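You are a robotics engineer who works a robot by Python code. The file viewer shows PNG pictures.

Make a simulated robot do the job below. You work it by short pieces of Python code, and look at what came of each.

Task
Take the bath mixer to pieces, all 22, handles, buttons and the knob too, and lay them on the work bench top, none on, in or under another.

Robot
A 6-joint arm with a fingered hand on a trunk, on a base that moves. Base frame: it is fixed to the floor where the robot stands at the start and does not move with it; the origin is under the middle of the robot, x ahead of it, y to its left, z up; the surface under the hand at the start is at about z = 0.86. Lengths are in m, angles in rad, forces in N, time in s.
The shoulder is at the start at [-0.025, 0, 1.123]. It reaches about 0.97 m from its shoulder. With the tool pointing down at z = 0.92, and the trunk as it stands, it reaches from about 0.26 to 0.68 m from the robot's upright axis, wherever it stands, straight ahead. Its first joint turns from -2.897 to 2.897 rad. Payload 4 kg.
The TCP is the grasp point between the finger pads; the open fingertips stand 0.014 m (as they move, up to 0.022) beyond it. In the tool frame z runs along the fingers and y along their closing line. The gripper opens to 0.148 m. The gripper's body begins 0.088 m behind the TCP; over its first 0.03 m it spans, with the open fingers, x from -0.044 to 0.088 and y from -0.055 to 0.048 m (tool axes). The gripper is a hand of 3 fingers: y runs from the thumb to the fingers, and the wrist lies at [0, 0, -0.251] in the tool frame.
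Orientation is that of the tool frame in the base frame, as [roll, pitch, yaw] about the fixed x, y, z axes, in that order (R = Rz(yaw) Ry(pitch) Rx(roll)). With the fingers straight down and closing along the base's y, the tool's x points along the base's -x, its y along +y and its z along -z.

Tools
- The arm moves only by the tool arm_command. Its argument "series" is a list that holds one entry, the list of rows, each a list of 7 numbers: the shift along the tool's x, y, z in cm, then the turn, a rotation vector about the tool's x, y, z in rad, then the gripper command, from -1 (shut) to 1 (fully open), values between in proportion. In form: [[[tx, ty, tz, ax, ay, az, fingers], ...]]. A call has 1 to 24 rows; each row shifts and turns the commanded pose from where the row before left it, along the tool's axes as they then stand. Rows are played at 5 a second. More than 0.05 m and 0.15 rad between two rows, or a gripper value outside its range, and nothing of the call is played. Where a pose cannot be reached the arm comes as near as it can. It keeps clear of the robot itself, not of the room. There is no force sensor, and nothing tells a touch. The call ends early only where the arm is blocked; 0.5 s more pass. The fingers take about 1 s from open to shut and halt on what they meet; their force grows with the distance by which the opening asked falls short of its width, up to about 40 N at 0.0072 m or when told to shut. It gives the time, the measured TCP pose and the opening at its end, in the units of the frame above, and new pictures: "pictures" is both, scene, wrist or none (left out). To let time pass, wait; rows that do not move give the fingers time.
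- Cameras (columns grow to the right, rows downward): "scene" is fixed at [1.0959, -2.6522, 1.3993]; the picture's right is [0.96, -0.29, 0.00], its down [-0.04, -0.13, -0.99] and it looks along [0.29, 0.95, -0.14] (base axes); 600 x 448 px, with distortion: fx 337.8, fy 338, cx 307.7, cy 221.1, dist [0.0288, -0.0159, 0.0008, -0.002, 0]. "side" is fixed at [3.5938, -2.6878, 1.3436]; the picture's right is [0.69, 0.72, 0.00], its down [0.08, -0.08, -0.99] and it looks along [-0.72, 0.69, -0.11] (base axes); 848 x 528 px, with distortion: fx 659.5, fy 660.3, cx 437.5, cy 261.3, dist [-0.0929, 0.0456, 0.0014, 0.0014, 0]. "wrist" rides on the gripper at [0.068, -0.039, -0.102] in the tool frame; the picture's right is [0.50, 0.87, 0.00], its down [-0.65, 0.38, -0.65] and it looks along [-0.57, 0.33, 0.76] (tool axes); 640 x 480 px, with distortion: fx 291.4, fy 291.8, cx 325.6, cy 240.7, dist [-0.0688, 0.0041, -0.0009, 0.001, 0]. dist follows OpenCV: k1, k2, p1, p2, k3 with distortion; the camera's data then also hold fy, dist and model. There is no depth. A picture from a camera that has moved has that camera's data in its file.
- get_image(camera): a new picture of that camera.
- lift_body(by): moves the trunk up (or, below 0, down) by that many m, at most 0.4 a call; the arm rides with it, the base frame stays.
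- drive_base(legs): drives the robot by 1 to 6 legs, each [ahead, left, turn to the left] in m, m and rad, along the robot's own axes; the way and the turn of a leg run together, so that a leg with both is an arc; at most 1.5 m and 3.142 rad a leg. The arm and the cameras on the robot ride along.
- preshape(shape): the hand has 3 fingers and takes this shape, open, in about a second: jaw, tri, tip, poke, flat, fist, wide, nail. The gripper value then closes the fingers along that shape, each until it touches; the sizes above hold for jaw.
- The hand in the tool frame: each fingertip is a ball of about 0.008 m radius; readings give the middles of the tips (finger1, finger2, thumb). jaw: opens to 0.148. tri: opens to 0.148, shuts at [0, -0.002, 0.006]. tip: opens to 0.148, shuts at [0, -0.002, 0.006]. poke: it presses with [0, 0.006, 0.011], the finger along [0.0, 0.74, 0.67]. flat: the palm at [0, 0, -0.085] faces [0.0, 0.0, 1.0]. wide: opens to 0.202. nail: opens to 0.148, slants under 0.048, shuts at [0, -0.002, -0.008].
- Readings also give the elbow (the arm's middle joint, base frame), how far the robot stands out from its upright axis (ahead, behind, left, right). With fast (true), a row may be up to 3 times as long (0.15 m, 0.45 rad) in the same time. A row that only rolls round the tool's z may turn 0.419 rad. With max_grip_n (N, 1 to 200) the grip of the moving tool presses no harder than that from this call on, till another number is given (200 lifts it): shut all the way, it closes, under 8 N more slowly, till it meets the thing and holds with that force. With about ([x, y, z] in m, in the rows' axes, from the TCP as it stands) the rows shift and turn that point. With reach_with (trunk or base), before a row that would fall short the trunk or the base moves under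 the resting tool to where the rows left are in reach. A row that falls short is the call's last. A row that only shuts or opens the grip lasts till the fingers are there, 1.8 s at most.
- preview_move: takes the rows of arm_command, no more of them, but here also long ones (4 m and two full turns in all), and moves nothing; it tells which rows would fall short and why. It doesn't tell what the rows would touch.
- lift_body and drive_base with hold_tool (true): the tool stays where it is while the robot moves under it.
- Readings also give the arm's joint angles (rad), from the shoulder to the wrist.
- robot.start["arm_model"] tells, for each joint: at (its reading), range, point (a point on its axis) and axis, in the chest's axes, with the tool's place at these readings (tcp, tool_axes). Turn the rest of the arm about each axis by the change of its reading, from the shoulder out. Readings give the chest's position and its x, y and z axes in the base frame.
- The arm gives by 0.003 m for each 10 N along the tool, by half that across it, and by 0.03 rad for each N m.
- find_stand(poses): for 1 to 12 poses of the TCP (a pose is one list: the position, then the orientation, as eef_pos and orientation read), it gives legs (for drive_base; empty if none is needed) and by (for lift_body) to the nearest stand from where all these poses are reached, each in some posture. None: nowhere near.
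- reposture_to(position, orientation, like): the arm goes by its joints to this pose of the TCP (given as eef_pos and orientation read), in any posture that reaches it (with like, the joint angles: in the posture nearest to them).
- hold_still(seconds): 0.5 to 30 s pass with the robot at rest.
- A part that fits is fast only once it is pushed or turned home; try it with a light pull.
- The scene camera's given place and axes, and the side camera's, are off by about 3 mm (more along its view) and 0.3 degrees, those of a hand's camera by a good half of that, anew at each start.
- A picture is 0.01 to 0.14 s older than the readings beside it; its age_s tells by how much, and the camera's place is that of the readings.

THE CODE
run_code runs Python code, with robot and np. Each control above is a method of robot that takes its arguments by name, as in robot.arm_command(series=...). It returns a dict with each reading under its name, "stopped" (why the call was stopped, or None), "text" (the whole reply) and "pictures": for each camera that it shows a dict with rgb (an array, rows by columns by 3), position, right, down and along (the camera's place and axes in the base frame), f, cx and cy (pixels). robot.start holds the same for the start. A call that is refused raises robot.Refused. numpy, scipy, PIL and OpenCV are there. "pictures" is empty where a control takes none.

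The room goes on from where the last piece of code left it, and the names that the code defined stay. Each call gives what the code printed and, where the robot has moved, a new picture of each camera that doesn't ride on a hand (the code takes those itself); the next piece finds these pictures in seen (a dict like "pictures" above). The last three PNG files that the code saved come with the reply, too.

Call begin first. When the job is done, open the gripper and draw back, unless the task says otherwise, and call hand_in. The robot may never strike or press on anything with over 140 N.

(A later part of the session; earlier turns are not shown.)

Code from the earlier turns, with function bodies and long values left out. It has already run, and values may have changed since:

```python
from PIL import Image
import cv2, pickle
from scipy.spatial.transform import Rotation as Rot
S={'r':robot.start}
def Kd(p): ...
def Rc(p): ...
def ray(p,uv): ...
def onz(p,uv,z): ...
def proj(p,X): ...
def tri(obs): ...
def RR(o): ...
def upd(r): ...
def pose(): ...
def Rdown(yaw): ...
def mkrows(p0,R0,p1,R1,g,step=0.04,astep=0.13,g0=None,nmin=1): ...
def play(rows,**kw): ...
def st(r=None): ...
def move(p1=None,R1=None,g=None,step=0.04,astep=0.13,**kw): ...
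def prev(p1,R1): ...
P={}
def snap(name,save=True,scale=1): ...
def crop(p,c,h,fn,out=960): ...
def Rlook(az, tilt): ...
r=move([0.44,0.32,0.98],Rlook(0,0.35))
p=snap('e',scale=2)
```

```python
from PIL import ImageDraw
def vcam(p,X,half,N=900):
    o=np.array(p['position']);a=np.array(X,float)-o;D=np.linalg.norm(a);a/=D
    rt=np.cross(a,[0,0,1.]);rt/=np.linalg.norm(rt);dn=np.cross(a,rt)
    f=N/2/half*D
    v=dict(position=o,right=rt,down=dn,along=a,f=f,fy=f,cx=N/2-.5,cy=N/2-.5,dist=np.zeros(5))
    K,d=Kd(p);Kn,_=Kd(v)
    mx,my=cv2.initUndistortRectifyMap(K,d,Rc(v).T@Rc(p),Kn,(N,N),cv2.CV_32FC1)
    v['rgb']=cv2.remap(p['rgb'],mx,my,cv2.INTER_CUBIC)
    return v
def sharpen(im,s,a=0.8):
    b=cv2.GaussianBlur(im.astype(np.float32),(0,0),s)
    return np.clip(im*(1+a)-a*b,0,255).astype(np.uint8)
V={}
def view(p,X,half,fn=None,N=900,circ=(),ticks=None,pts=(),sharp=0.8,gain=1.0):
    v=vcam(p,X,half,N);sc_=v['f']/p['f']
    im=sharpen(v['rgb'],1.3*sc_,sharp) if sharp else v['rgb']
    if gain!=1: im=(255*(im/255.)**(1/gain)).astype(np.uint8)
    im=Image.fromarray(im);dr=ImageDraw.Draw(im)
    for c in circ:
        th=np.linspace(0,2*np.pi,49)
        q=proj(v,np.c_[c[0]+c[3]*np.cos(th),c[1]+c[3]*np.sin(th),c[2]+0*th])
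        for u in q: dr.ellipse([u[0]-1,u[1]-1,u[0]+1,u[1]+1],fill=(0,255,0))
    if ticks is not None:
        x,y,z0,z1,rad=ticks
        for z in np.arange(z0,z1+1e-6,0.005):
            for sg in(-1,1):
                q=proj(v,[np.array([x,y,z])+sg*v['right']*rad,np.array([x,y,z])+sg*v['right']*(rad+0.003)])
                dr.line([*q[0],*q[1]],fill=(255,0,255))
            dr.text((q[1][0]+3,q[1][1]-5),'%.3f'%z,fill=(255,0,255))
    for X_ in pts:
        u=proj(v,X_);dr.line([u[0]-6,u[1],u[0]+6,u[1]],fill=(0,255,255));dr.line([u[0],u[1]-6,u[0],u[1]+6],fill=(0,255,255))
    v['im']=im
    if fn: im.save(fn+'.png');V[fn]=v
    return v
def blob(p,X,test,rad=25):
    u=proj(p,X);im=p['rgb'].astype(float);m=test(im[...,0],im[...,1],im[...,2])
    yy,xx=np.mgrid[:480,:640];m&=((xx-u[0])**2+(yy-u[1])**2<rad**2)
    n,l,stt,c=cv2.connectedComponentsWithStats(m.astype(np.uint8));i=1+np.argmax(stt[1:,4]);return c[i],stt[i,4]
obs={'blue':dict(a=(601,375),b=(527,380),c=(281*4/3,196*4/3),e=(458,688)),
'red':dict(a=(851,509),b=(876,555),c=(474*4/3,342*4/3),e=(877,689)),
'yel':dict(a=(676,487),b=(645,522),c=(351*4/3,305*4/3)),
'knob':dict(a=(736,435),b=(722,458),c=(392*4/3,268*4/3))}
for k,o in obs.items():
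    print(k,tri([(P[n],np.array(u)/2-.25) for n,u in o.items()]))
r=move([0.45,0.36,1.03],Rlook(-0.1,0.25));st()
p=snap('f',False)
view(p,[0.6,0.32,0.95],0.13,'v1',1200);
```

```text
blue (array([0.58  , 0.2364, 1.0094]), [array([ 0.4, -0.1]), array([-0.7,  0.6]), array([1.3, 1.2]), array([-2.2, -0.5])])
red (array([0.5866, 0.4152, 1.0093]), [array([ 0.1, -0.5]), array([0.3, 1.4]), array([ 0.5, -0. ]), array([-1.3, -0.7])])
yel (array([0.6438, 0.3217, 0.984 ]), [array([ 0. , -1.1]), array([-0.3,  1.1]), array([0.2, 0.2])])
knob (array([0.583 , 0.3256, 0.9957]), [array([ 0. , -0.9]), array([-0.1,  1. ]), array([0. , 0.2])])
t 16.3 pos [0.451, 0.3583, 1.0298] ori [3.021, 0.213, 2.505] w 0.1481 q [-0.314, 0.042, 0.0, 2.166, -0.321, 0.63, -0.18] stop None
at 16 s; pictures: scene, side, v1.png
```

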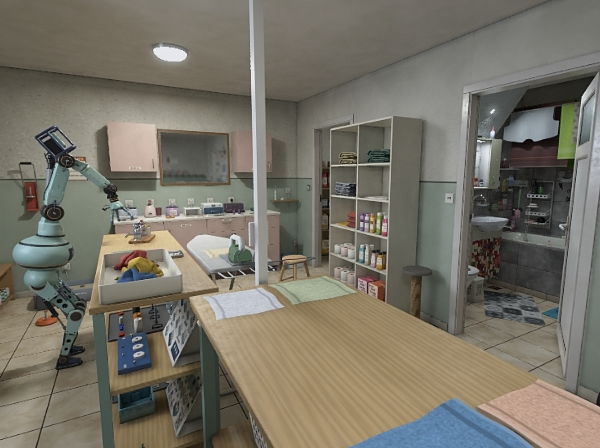

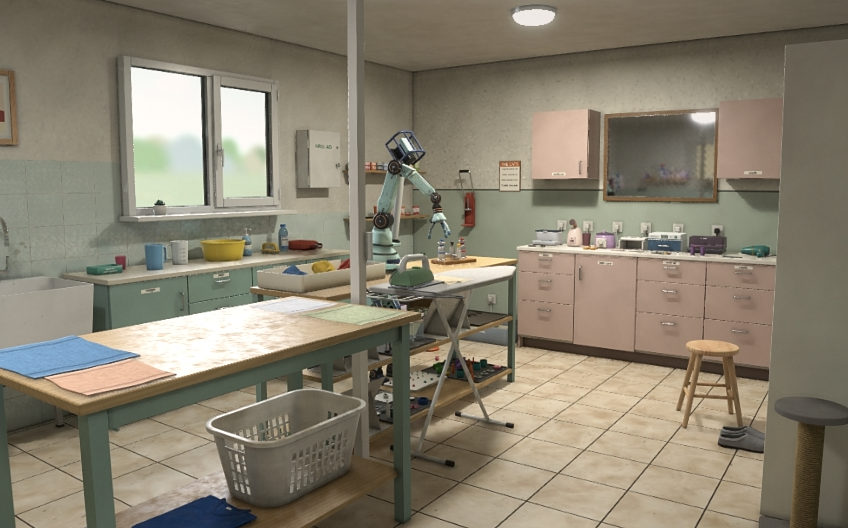

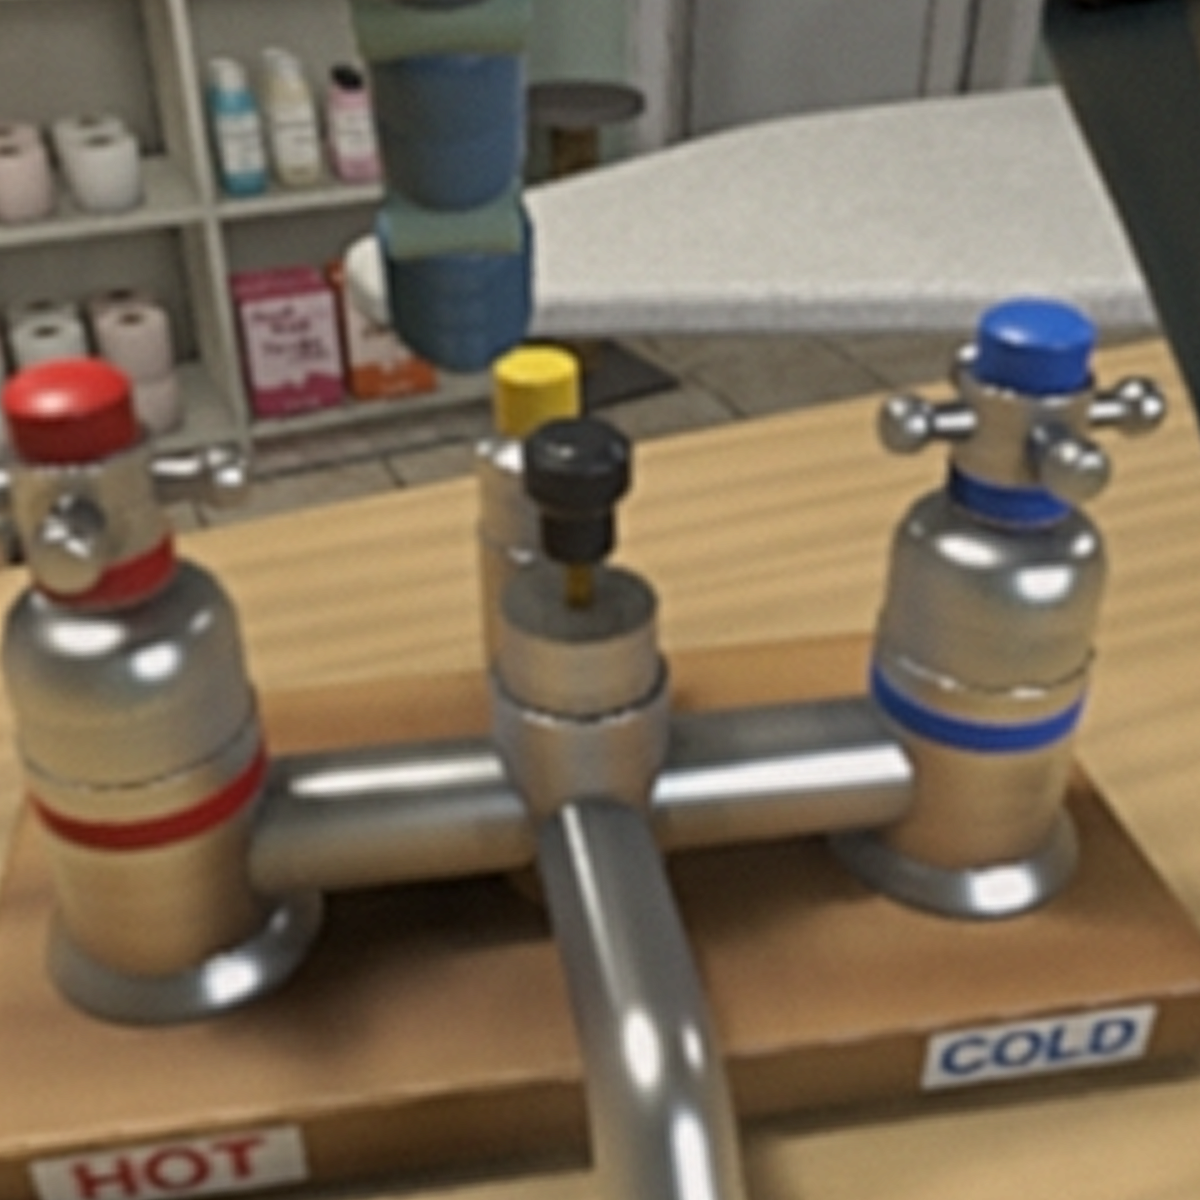

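```python
r=move([0.48,0.3,1.1],Rdown(0))
r=move([0.58,0.2364,1.07],Rdown(0));st()
def yawof(R): return np.arctan2(-R[1,0],-R[0,0])
S['yaw']=0.0
def turn(dy,dz=0,g=None,astep=0.35,**kw):
    n=int(np.ceil(abs(dy)/astep));g=S['g'] if g is None else g
    if dz: n=max(n,int(np.ceil(abs(dy)/0.14)))
    r=play([[0,0,-dz*100/n,0,0,-dy/n,g]]*n,**kw);S['yaw']+=dy;return r
PO={}
def snap(name,save=False,scale=1):
    p=robot.get_image(camera='wrist')['pictures']['wrist'];P[name]=p;PO[name]=pose();S['p']=p
    if save:
        im=Image.fromarray(p['rgb']).rotate(180)
        if scale!=1: im=im.resize((int(640*scale),int(480*scale)),Image.BICUBIC)
        im.save(name+'.png')
    return p
ims=[]
for i,y in enumerate([1.2,0.2,-0.8,-1.8,-2.8,-3.8]):
    turn(y-S['yaw']);upd(robot.hold_still(seconds=0.5));st()
    p=snap('k%d'%i);ims.append(p['rgb'])
Image.fromarray(np.vstack([np.hstack(ims[:2]),np.hstack(ims[2:4]),np.hstack(ims[4:])])).save('m.png')
```

```text
t 19.1 pos [0.5806, 0.2364, 1.0684] ori [3.14, 0.0, 3.139] w 0.1481 q [0.12, 0.316, 0.0, 1.597, 0.023, 1.094, -1.484] stop None
t 20.8 pos [0.5801, 0.2374, 1.0698] ori [3.141, 0.008, -1.941] w 0.1481 q [0.12, 0.312, 0.0, 1.599, 0.024, 1.094, -2.688] stop None
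t 22.3 pos [0.5801, 0.2375, 1.0701] ori [-3.141, 0.01, -2.941] w 0.1481 q [0.117, 0.307, 0.0, 1.606, 0.017, 1.086, -1.681] stop None
t 23.8 pos [0.5799, 0.2359, 1.0709] ori [3.141, 0.004, 2.34] w 0.1481 q [0.117, 0.311, 0.0, 1.6, 0.016, 1.096, -0.679] stop None
t 25.3 pos [0.5801, 0.2361, 1.0705] ori [3.136, 0.0, 1.342] w 0.1481 q [0.117, 0.309, 0.0, 1.602, 0.016, 1.091, 0.319] stop None
t 26.8 pos [0.5806, 0.2371, 1.0697] ori [3.141, -0.003, 0.339] w 0.1481 q [0.117, 0.311, 0.0, 1.602, 0.017, 1.089, 1.321] stop None
t 28.2 pos [0.5806, 0.2374, 1.0707] ori [-3.138, -0.003, -0.655] w 0.1481 q [0.119, 0.309, 0.0, 1.602, 0.019, 1.089, 2.316] stop None
at 28 s; pictures: scene, side, m.png
```

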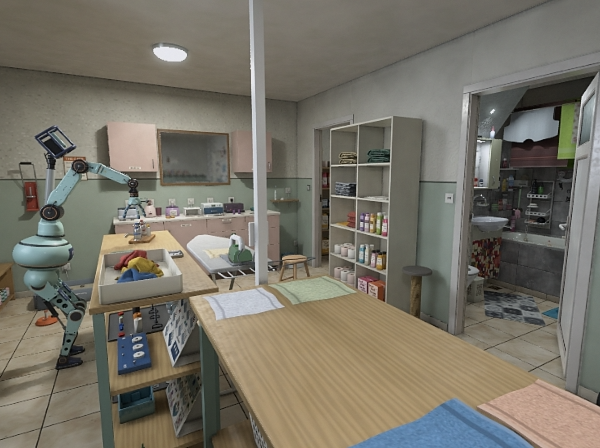

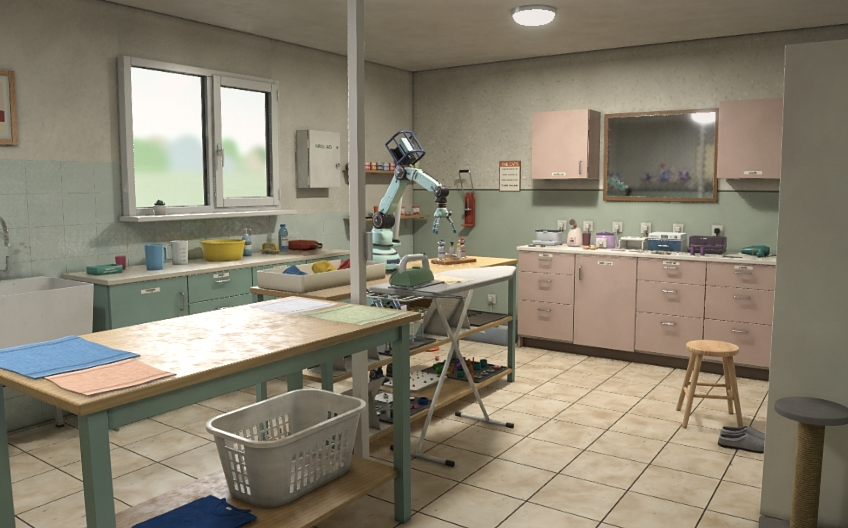

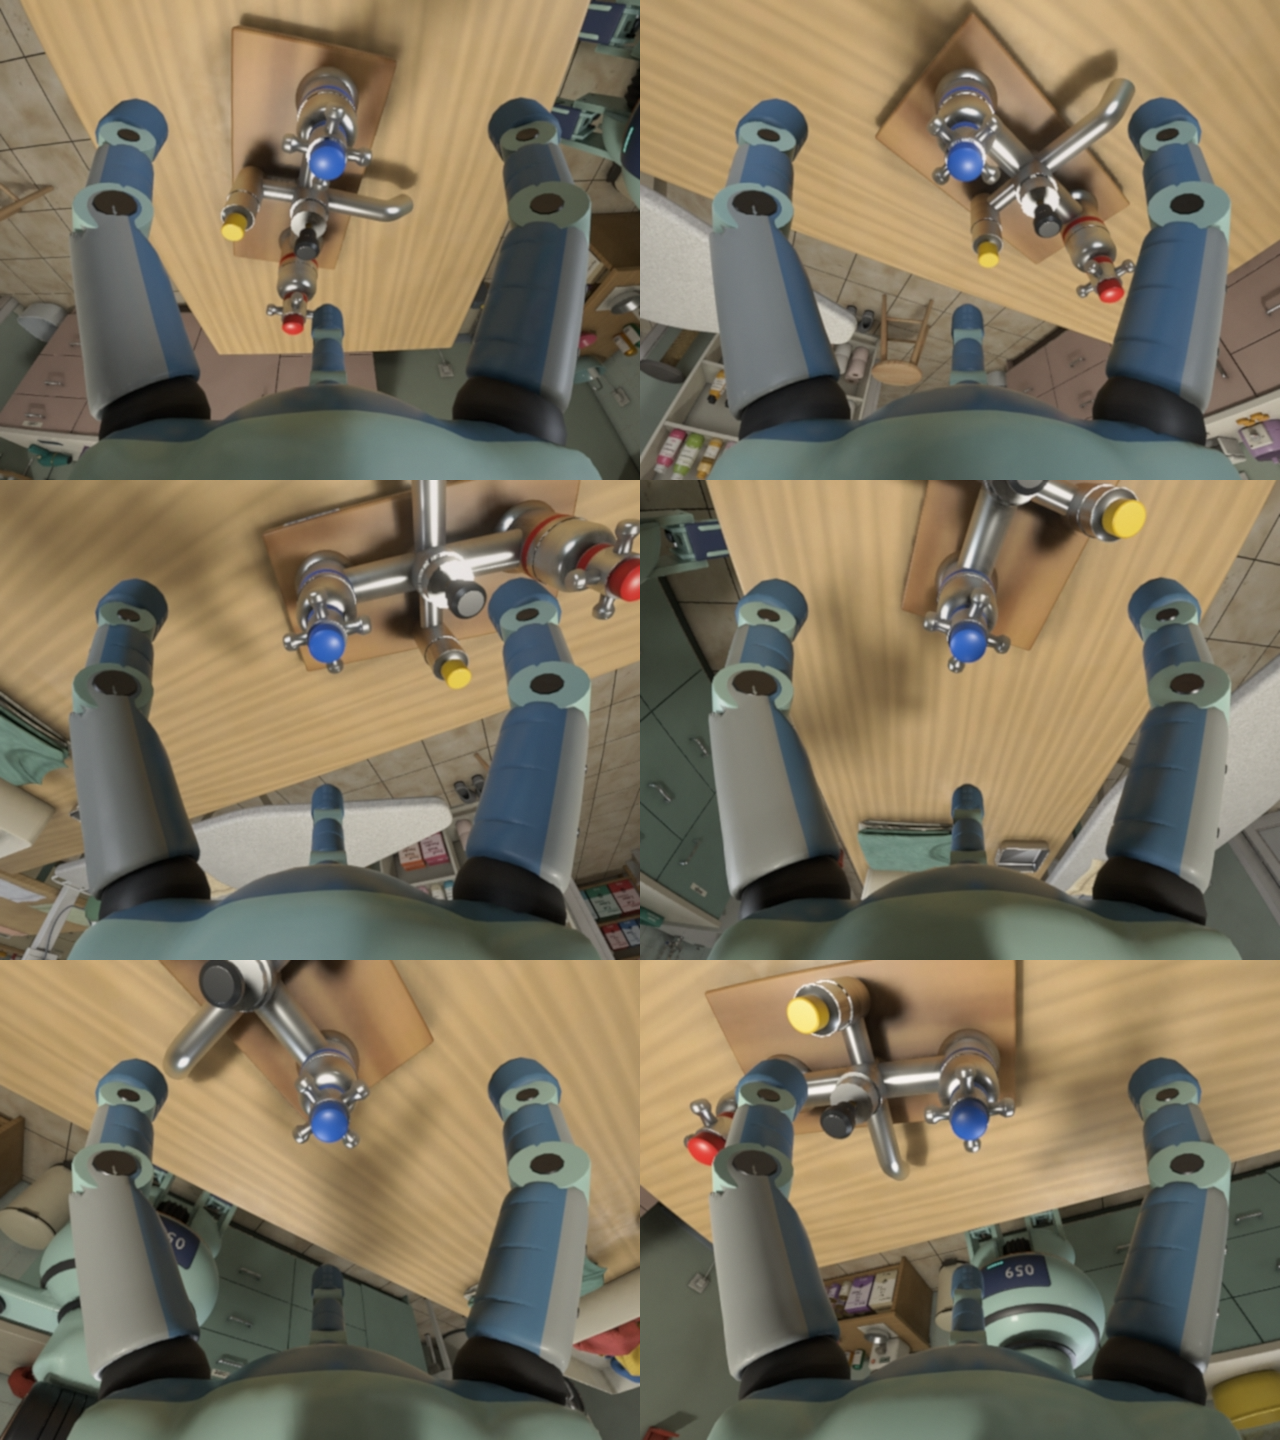

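```python
from scipy.optimize import least_squares
def hullc(p,X,kind,rad=0.017):
    u=proj(p,X);D=np.linalg.norm(np.array(X)-p['position']);rp=rad/D*p['f']*1.15
    if not(rp<u[0]<640-rp and rp<u[1]<480-rp): return None
    im=cv2.resize(p['rgb'],None,fx=3,fy=3,interpolation=cv2.INTER_CUBIC).astype(float);R_,G_,B_=im[...,0],im[...,1],im[...,2]
    m={'blue':(B_-R_>35)&(B_>1.35*G_),'red':(R_>1.9*G_)&(R_-G_>50),'yel':(G_-B_>75)&(G_>0.78*R_)}[kind]
    yy,xx=np.mgrid[:1440,:1920];m&=(((xx-1)/3-u[0])**2+((yy-1)/3-u[1])**2<rp**2)
    n,l,stt,c=cv2.connectedComponentsWithStats(m.astype(np.uint8))
    if n<2: return None
    i=1+np.argmax(stt[1:,4]);pts=np.argwhere(l==i)[:,::-1].astype(np.int32);M=cv2.moments(cv2.convexHull(pts))
    return np.array([(M['m10']/M['m00']-1)/3,(M['m01']/M['m00']-1)/3]),np.sqrt(M['m00']/np.pi)/3*D/p['f']
X0={'blue':[0.58,0.2364,1.0094],'red':[0.5866,0.4152,1.0093],'yel':[0.6438,0.3217,0.984]}
O=[]
for n in ['a','b','c','e','f']+['k%d'%i for i in range(6)]:
    for k in X0:
        if n in('e','f') and k=='yel':continue
        if n=='k5' and k=='red':continue
        h=hullc(P[n],X0[k],k)
        if h: O.append((n,k,h[0]));print(n,k,h,h[0]-proj(P[n],X0[k]))
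def corr(p,c):
    q=dict(p);R=Rc(p);q['position']=np.array(p['position'])+R@c[:3];R2=R@Rot.from_rotvec(c[3:6]).as_matrix()
    q['right'],q['down'],q['along']=R2.T;return q
ks=list(X0)
def res(x):
    e=[proj(corr(P[n],x[:6]),x[6+3*ks.index(k):9+3*ks.index(k)])-u for n,k,u in O]
    return np.r_[np.concatenate(e),x[:3]/0.002,x[3:6]/0.003]
s=least_squares(res,np.r_[np.zeros(6),np.concatenate([X0[k] for k in ks])],loss='soft_l1');print(s.x[:6],s.x[6:].reshape(3,3),np.std(s.fun));print(np.round(s.fun[:-6].reshape(-1,2),1).T)
```

```text
a blue (array([300.389 , 188.0094]), np.float64(0.011340048982875724)) [-0.3054  0.8288]
a red (array([425.5405, 254.3981]), np.float64(0.0113162144761183)) [0.2321 0.6195]
a yel (array([337.5568, 243.7226]), np.float64(0.009690273691717299)) [-0.2211  1.512 ]
b blue (array([262.7948, 189.7096]), np.float64(0.011819534756813709)) [ 0.2346 -0.6902]
b red (array([437.9343, 277.7372]), np.float64(0.0116320497091138)) [-0.1112 -0.9153]
b yel (array([321.845 , 262.0016]), np.float64(0.009875794543204629)) [-0.1344  0.0667]
c blue (array([187.3271, 131.0218]), np.float64(0.013701825441440036)) [-1.0589 -0.6628]
c red (array([315.564 , 227.4986]), np.float64(0.010563323123501752)) [-0.7328 -0.2435]
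c yel (array([233.3508, 204.114 ]), np.float64(0.010848159335562857)) [-0.609   0.7498]
e blue (array([228.237 , 343.6813]), np.float64(0.010724540318471707)) [1.6592 0.3693]
e red (array([438.3846, 344.6187]), np.float64(0.010280638549103641)) [1.3806 1.0498]
f blue (array([204.5247, 303.0268]), np.float64(0.011276140150159085)) [ 2.4654 -0.0145]
f red (array([407.5903, 299.5483]), np.float64(0.010466621587277843)) [1.9508 0.579 ]
k0 blue (array([327.606 , 160.3984]), np.float64(0.011736571023805225)) [3.1504 0.4914]
k0 red (array([293.0818, 324.5687]), np.float64(0.010601317428344841)) [1.8678 0.0345]
k0 yel (array([233.8556, 228.2539]), np.float64(0.010485186906081516)) [-0.2587 -1.628 ]
k1 blue (array([324.4581, 161.6492]), np.float64(0.011676996261737231)) [0.0835 1.9157]
k1 red (array([470.3168, 290.8416]), np.float64(0.012008696016917668)) [0.4562 0.6126]
k1 yel (array([347.7307, 255.7429]), np.float64(0.01006263128980645)) [-1.2611  0.6377]
k2 blue (array([325.771 , 162.7118]), np.float64(0.011866818493972512)) [-0.4979  2.7461]
k2 yel (array([456.1392, 195.3332]), np.float64(0.011183366457702619)) [-0.4221  2.8043]
k3 blue (array([327.5184, 162.3112]), np.float64(0.011889379389781683)) [ 0.9887 -0.5891]
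k3 yel (array([485.8817,  38.9266]), np.float64(0.013831798608387501)) [ 5.7977 -1.5809]
k4 blue (array([328.9938, 162.022 ]), np.float64(0.011730154333194864)) [ 2.7604 -0.4428]
k5 blue (array([328.5655, 161.6802]), np.float64(0.011070808112813735)) [0.623  1.3191]
k5 yel (array([166.0063,  54.9497]), np.float64(0.013592002536880358)) [-1.4561 -4.8236]
[-0.0007 -0.0003 -0.0005 -0.0025  0.0005  0.0009] [[0.5804 0.2363 1.01  ]
 [0.5867 0.4153 1.0103]
 [0.6467 0.3226 0.9826]] 0.9333183834394784
[[ 0.6  0.2  0.   0.2  0.8  0.1  1.1  1.1  0.8 -0.7 -0.7 -1.6 -1.2 -2.7 -1.3 -1.9  0.4  0.2  0.3  1.5  1.4  0.5 -1.  -1.2  0.5  0.1]
 [-0.6 -0.6 -1.   1.3  1.2  0.6  0.9  0.3  0.1 -0.  -0.6  0.5 -0.  -0.3  0.3  0.8 -1.1 -0.3  0.1 -1.7 -1.2  1.4  1.6  0.7 -1.4 -0.5]]
at 28 s; pictures: none, as the robot has not moved
```

```python
CAL=s.x[:6].copy()
for n in P: P[n]=corr(P[n],CAL)
def snap(name,save=False,scale=1):
    p=corr(robot.get_image(camera='wrist')['pictures']['wrist'],CAL);P[name]=p;PO[name]=pose();S['p']=p
    if save:
        im=Image.fromarray(p['rgb']).rotate(180)
        if scale!=1: im=im.resize((int(640*scale),int(480*scale)),Image.BICUBIC)
        im.save(name+'.png')
    return p
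B=np.array([0.5804,0.2363]);H=np.array([0.5867,0.4153]);D_=(B+H)/2;Y=np.array([0.645,0.3235])
def cat(vs,fn,cols=None):
    ims=[np.array(v['im']) if isinstance(v,dict) else np.array(v) for v in vs];cols=cols or len(ims)
    while len(ims)%cols: ims.append(ims[0]*0)
    Image.fromarray(np.vstack([np.hstack(ims[i:i+cols]) for i in range(0,len(ims),cols)])).save(fn+'.png')
v1=view(P['e'],[*B,0.965],0.07,N=800,ticks=(*B,0.9,1.025,0.035),circ=[(*B,1.015,0.0115),(*B,1.003,0.0115),(*B,0.981,0.0125),(*B,0.945,0.023)])
v2=view(P['f'],[*D_,0.965],0.07,N=800,ticks=(*D_,0.9,1.025,0.035),circ=[(*D_,1.0,0.011),(*D_,0.962,0.016),(*Y,0.988,0.01)])
cat([v1,v2],'v1')
turn(-0.5-S['yaw'])
def gw(w): return float(np.clip(2*w/0.148-1,-1,1))
def grip(w,n=1,**kw):
    g=gw(w);return play([[0,0,0,0,0,0,g]]*n,**kw)
ims=[]
for sh in['jaw','tip','nail']:
    upd(robot.preshape(shape=sh))
    for w in[0.04,0.012]:
        r=grip(w);print(sh,w,r['gripper_width'],r['fingertips']);p=snap('g');ims.append(Image.fromarray(p['rgb']).rotate(180))
cat(ims,'m',2)
```

```text
jaw 0.04 0.0395 [[0.0226, 0.0125, 0.0062], [-0.0227, 0.0131, 0.0052], [-0.0003, -0.0275, 0.0062]]
jaw 0.012 0.0122 [[0.0107, 0.0057, 0.0063], [-0.0124, 0.006, 0.0045], [0.0005, -0.0141, 0.0066]]
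tip 0.04 0.0388 [[0.0234, 0.0148, 0.0053], [-0.0246, 0.0144, 0.0065], [-0.0001, -0.0279, 0.0058]]
tip 0.012 0.0106 [[0.0118, 0.007, 0.006], [-0.011, 0.006, 0.0059], [-0.0002, -0.0139, 0.0066]]
nail 0.04 0.0371 [[0.023, 0.0127, -0.0085], [-0.0233, 0.0128, -0.0084], [0.0002, -0.0265, -0.0079]]
nail 0.012 0.0112 [[0.0116, 0.0069, -0.0089], [-0.0108, 0.0059, -0.0088], [-0.0005, -0.0128, -0.009]]
at 45 s; pictures: scene, side, v1.png, m.png
```

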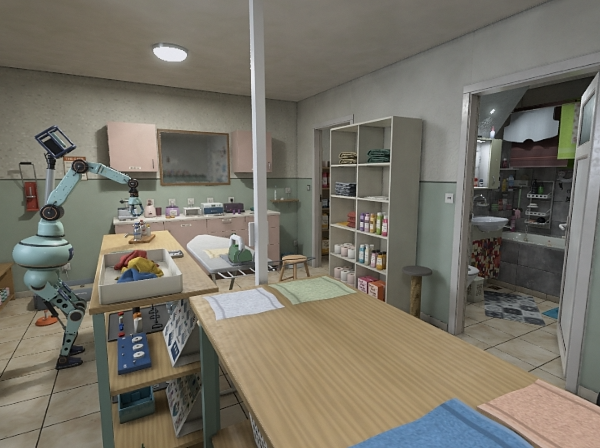

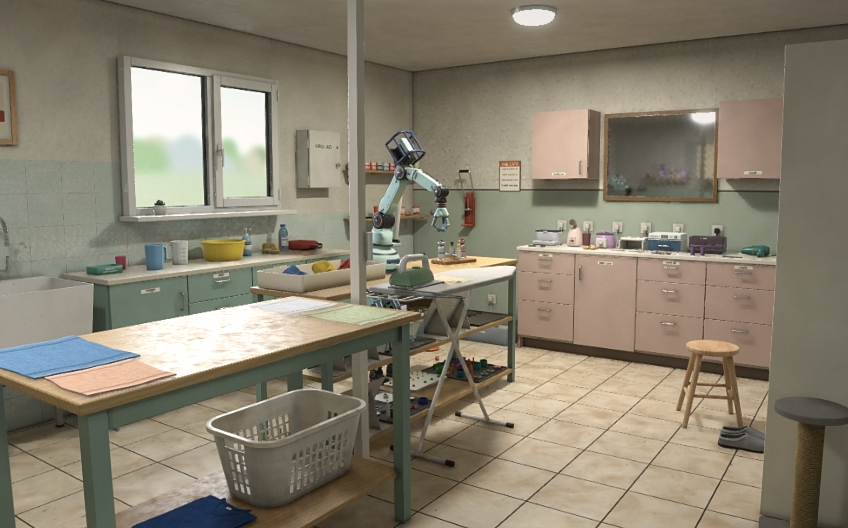

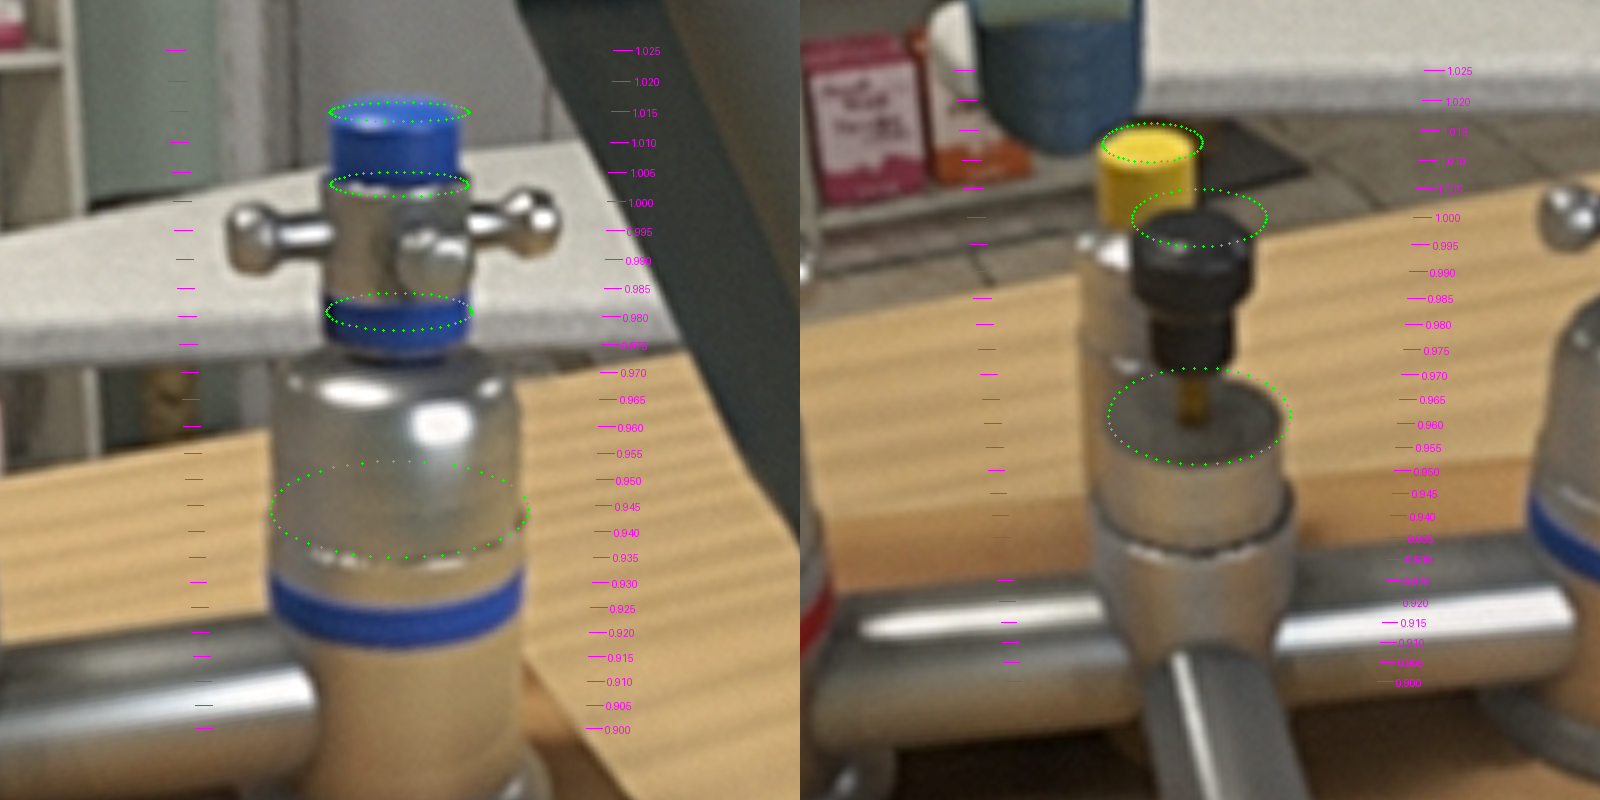

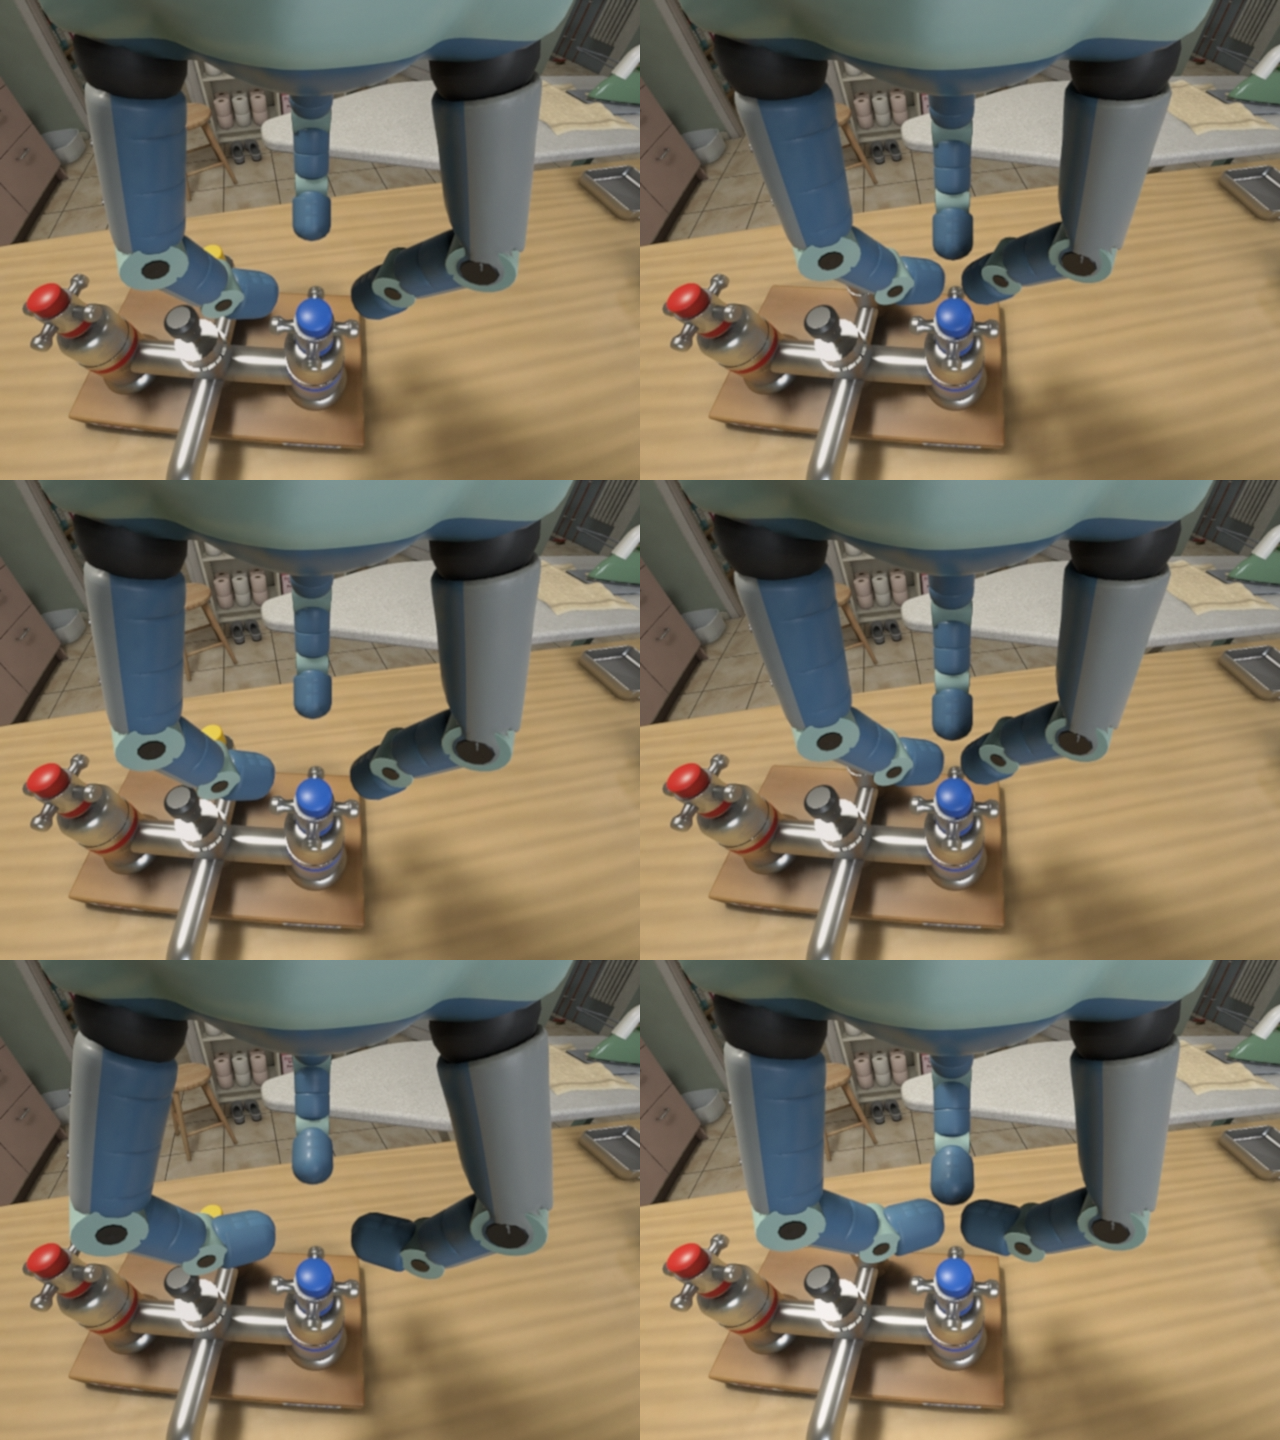

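```python
C={}
C['p'],C['R']=pose();C['p']=(C['p']+np.array([0.5802,0.2369,1.0703])*2)/3
def play(rows,free=0.0,**kw):
    for i in range(0,len(rows),24):
        ch=rows[i:i+24]
        r=upd(robot.arm_command(series=[ch],**kw))
        for w in ch:
            C['p']=C['p']+C['R']@np.array(w[:3])/100;C['R']=C['R']@Rot.from_rotvec(w[3:6]).as_matrix()
        S['g']=ch[-1][6]
        if r['stopped']:
            print('STOPPED',r['stopped'],r['text']);C['p'],C['R']=pose();raise RuntimeError('stopped')
    if free:
        p,R=pose();e=p-C['p'];a=Rot.from_matrix(C['R'].T@R).as_rotvec()
        if np.linalg.norm(e)>0.005 or np.linalg.norm(a)>0.03: print('big err',e,a)
        C['p']=C['p']+free*e;C['R']=C['R']@Rot.from_rotvec(free*a).as_matrix()
    return r
def err():
    p,R=pose();return (p-C['p'])*1000,Rot.from_matrix(R@C['R'].T).as_rotvec()
def st(tag=''):
    r=S['r'];e,a=err()
    print(tag,'t',r['time'],'pos',r['eef_pos'],'e(mm)',np.round(e,1),'a',np.round(a,3),'w',r['gripper_width'],'yaw %.2f q6 %.2f'%(S['yaw'],r['joint angles'][6]))
def move(p1=None,R1=None,g=None,step=0.04,astep=0.13,free=0.4,**kw):
    p1=C['p'] if p1 is None else np.array(p1,float);R1=C['R'] if R1 is None else R1
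    g=S['g'] if g is None else g
    r=play(mkrows(C['p'],C['R'],p1,R1,g,step,astep)+[[0,0,0,0,0,0,g]],free=free,**kw)
    y=yawof(C['R']);S['yaw']=y+2*np.pi*np.round((S['yaw']-y)/(2*np.pi))
    return r
def go(x,y,z,yaw=None,**kw):
    if yaw is not None and abs(yaw-S['yaw'])>1.0: turn(yaw-S['yaw'])
    return move([x,y,z],Rdown(S['yaw'] if yaw is None else yaw),**kw)
def goz(z,**kw):
    kw.setdefault('free',0);return move([*C['p'][:2],z],**kw)
def tips():
    p,R=pose();return np.array(S['r']['fingertips'])@R.T+p
def shape(sh):
    upd(robot.preshape(shape=sh));S['g']=1.0
shape('tip');grip(0.04);st()
go(*B,1.05,-0.5);st()
go(*B,1.03);st()
go(*B,1.0165,step=0.01);st();print(tips())
p=snap('g')
view(p,[*B,1.005],0.04,'v1',circ=[(*B,1.015,0.0105),(*B,1.003,0.0125)],pts=list(tips()));
```

```text
t 48.0 pos [0.579, 0.2364, 1.0703] e(mm) [-0.8 -0.3  0. ] a [0. 0. 0.] w 0.0358 yaw -0.50 q6 -0.99
 t 48.6 pos [0.5802, 0.2364, 1.0493] e(mm) [-0.1  0.1 -0.4] a [-0.001  0.     0.003] w 0.0397 yaw -0.50 q6 -0.99
 t 49.4 pos [0.5804, 0.2358, 1.0321] e(mm) [ 0.  -0.3  1.3] a [-0.001 -0.001  0.002] w 0.0397 yaw -0.50 q6 -0.99
 t 50.0 pos [0.58, 0.2363, 1.0171] e(mm) [-0.2 -0.   0.4] a [-0.001 -0.001  0.001] w 0.04 yaw -0.50 q6 -0.99
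[[0.5648 0.2597 1.0111]
 [0.6062 0.2369 1.011 ]
 [0.5666 0.2119 1.0115]]
at 50 s; pictures: scene, side, v1.png
```

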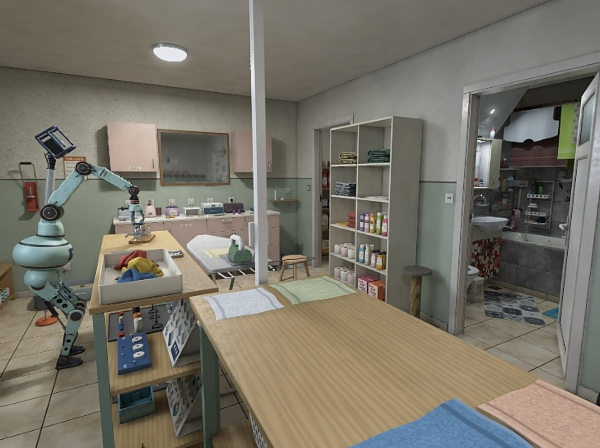

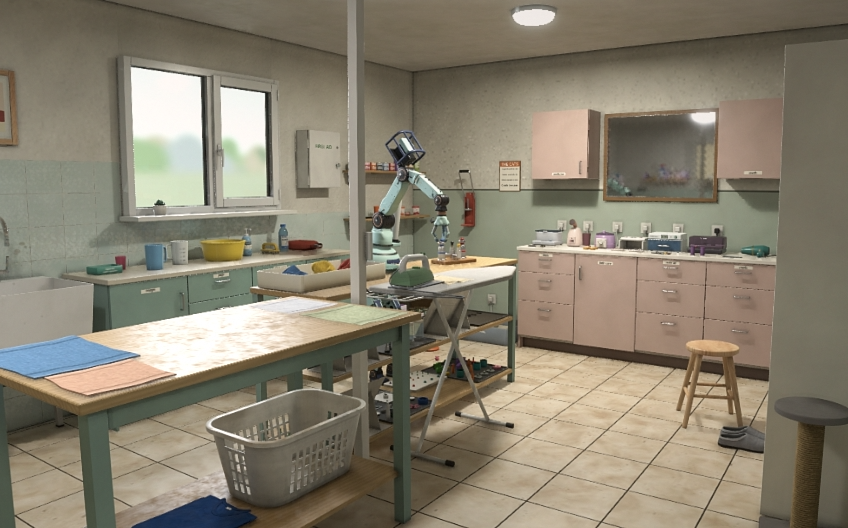

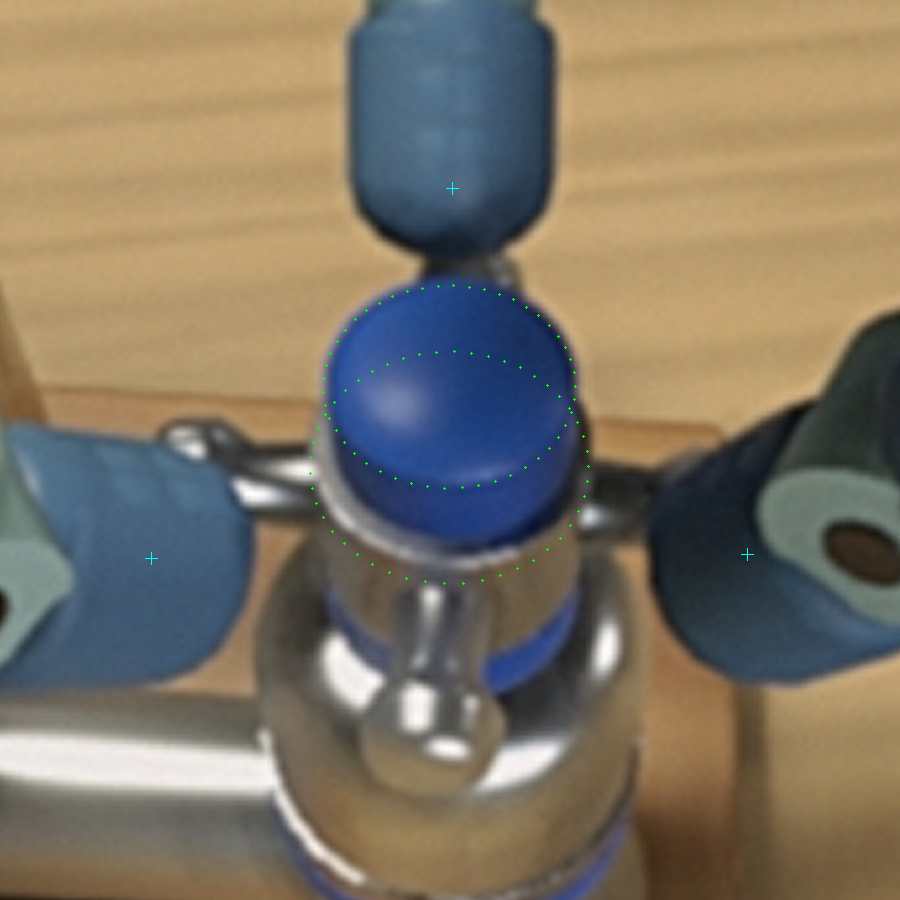

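```python
def close(f=15):
    r=play([[0,0,0,0,0,0,-1]],max_grip_n=f);st('closed');print('  tips',np.round(np.array(r['fingertips'])*1000,1).tolist());return r
def tv(name,z=0.006,half=0.04,N=700,**kw):
    p=snap(name);P_,R_=pose();return view(p,P_+R_@[0,0,z],half,N=N,**kw)
close(15)
v1=tv('g0',0.012)
for i in range(2):
    goz(C['p'][2]+0.002);st();print(S['r']['fingertips'])
v2=tv('g1',0.012)
cat([v1,v2],'v1')
```

```text
closed t 51.5 pos [0.5816, 0.2364, 1.0191] e(mm) [1.4 0.1 2.4] a [-0.    -0.008 -0.002] w 0.0202 yaw -0.50 q6 -0.99
  tips [[15.6, 8.9, 5.5], [-20.8, 12.6, 8.7], [0.1, -19.4, 5.2]]
 t 52.4 pos [0.5819, 0.2351, 1.0177] e(mm) [ 1.7 -1.2 -1. ] a [-0.001 -0.005  0.002] w 0.0166 yaw -0.50 q6 -0.99
[[0.0148, 0.009, 0.0066], [-0.0136, 0.0084, 0.0077], [0.0007, -0.0182, 0.0057]]
 t 53.3 pos [0.5816, 0.2352, 1.0182] e(mm) [ 1.4 -1.1 -2.5] a [-0.001  0.001  0.   ] w 0.0166 yaw -0.50 q6 -0.99
[[0.0132, 0.0079, 0.0054], [-0.0116, 0.0065, 0.0053], [0.0001, -0.0156, 0.0046]]
at 53 s; pictures: scene, side, v1.png
```

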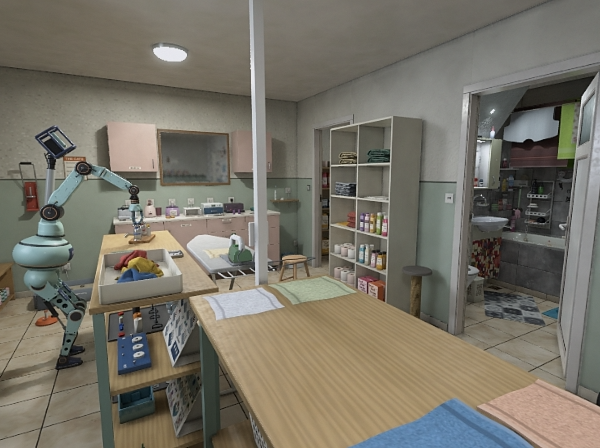

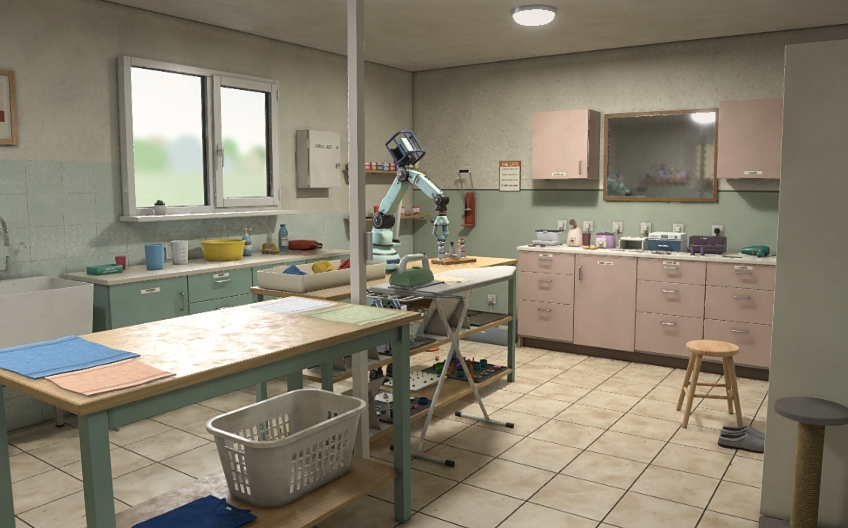

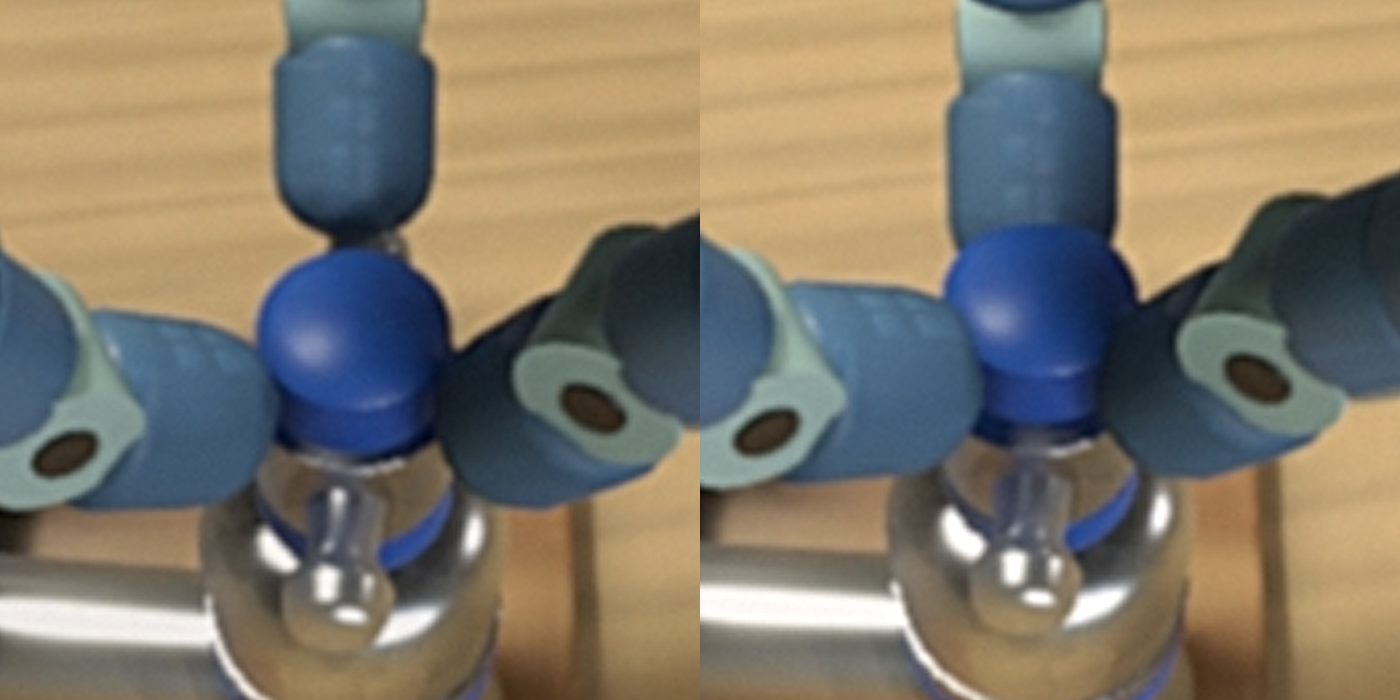

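```python
vs=[]
for i in range(3):
    goz(C['p'][2]+0.003);st();print(S['r']['fingertips']);vs.append(tv('g1',0.012,N=600))
cat(vs,'v1')
```

```text
t 54.2 pos [0.5807, 0.2365, 1.0238] e(mm) [0.5 0.2 0.1] a [-0.     0.002  0.   ] w 0.0159 yaw -0.50 q6 -0.99
[[0.0139, 0.0087, 0.0053], [-0.0112, 0.0061, 0.0068], [-0.0004, -0.0167, 0.0063]]
 t 54.6 pos [0.5801, 0.2359, 1.0274] e(mm) [-0.1 -0.4  0.7] a [-0.001  0.001  0.   ] w 0.0158 yaw -0.50 q6 -0.99
[[0.0139, 0.0087, 0.0053], [-0.0112, 0.0061, 0.0068], [-0.0004, -0.0167, 0.0063]]
 t 55.1 pos [0.5811, 0.2363, 1.0296] e(mm) [ 0.9 -0.  -0.1] a [-0.001  0.001  0.   ] w 0.0158 yaw -0.50 q6 -0.99
[[0.0139, 0.0087, 0.0053], [-0.0112, 0.0061, 0.0068], [-0.0004, -0.0167, 0.0063]]
at 55 s; pictures: scene, side, v1.png
```

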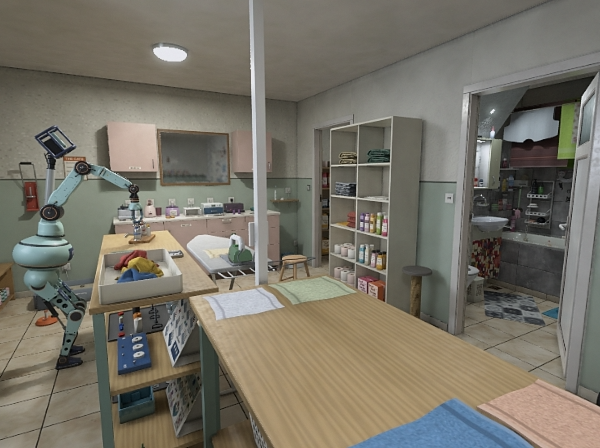

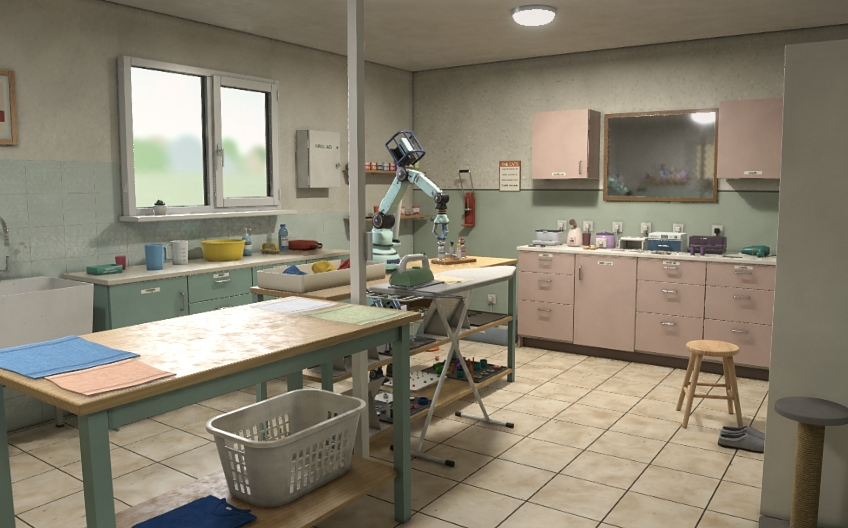

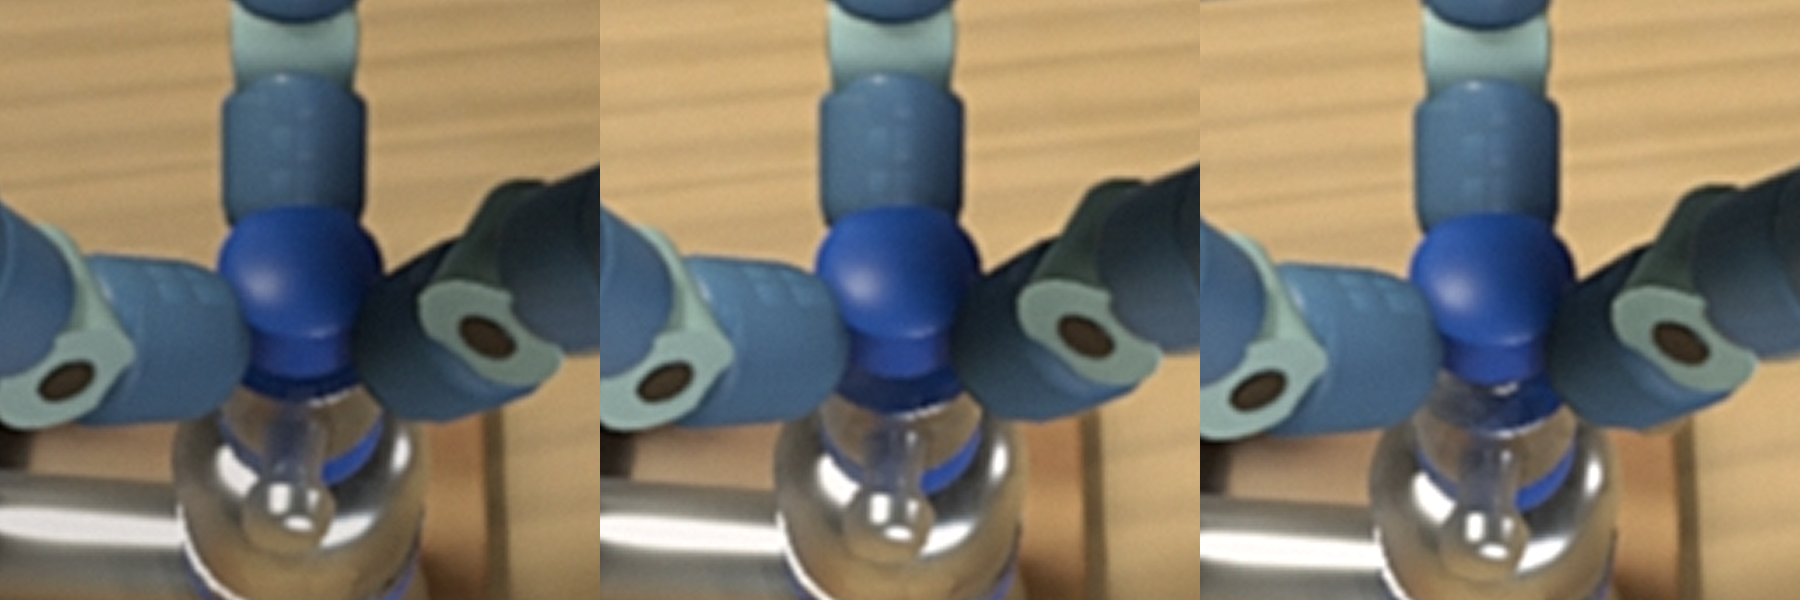

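```python
goz(1.05,step=0.01);st()
v1=tv('g1',0.02,N=800)
go(B[0]-0.02,B[1]-0.035,1.05);st()
p=snap('g2');v2=view(p,[*B,1.0],0.04,N=800,circ=[(*B,1.003,0.0125)])
cat([v1,v2],'v1')
print(tri([(P['e'],np.array([376,366])/2),(P['b'],np.array([540,113])/2),(P['a'],np.array([600,173])/2),(P['k0'],[394,66]),(P['k2'],[264,55])]))
print(tri([(P['e'],np.array([958,379])/2),(P['b'],np.array([929,377])/2),(P['a'],np.array([899,376])/2),(P['k1'],[490,202])]))
v1=view(P['e'],[0.505,0.2,0.87],0.03,N=700);v2=view(P['e'],[0.51,0.46,0.87],0.03,N=700);cat([v1,v2],'v2')
```

```text
t 56.2 pos [0.5815, 0.2367, 1.0486] e(mm) [ 1.3  0.4 -1.4] a [-0.     0.002  0.   ] w 0.0159 yaw -0.50 q6 -0.98
 t 57.1 pos [0.5611, 0.2003, 1.0497] e(mm) [ 0.4 -0.6 -0.2] a [0.001 0.    0.   ] w 0.0163 yaw -0.50 q6 -1.06
(array([0.5254, 0.1967, 0.8837]), [array([-0.6,  0.4]), array([-0.8,  0.2]), array([-0.5,  1.3]), array([ 0.2, -1.8]), array([ 1.5, -3.8])])
(array([0.5348, 0.4603, 0.884 ]), [array([0.1, 0.1]), array([0.5, 0.3]), array([-0.4, -1.1]), array([-0.3,  0.8])])
at 57 s; pictures: scene, side, v1.png, v2.png
```

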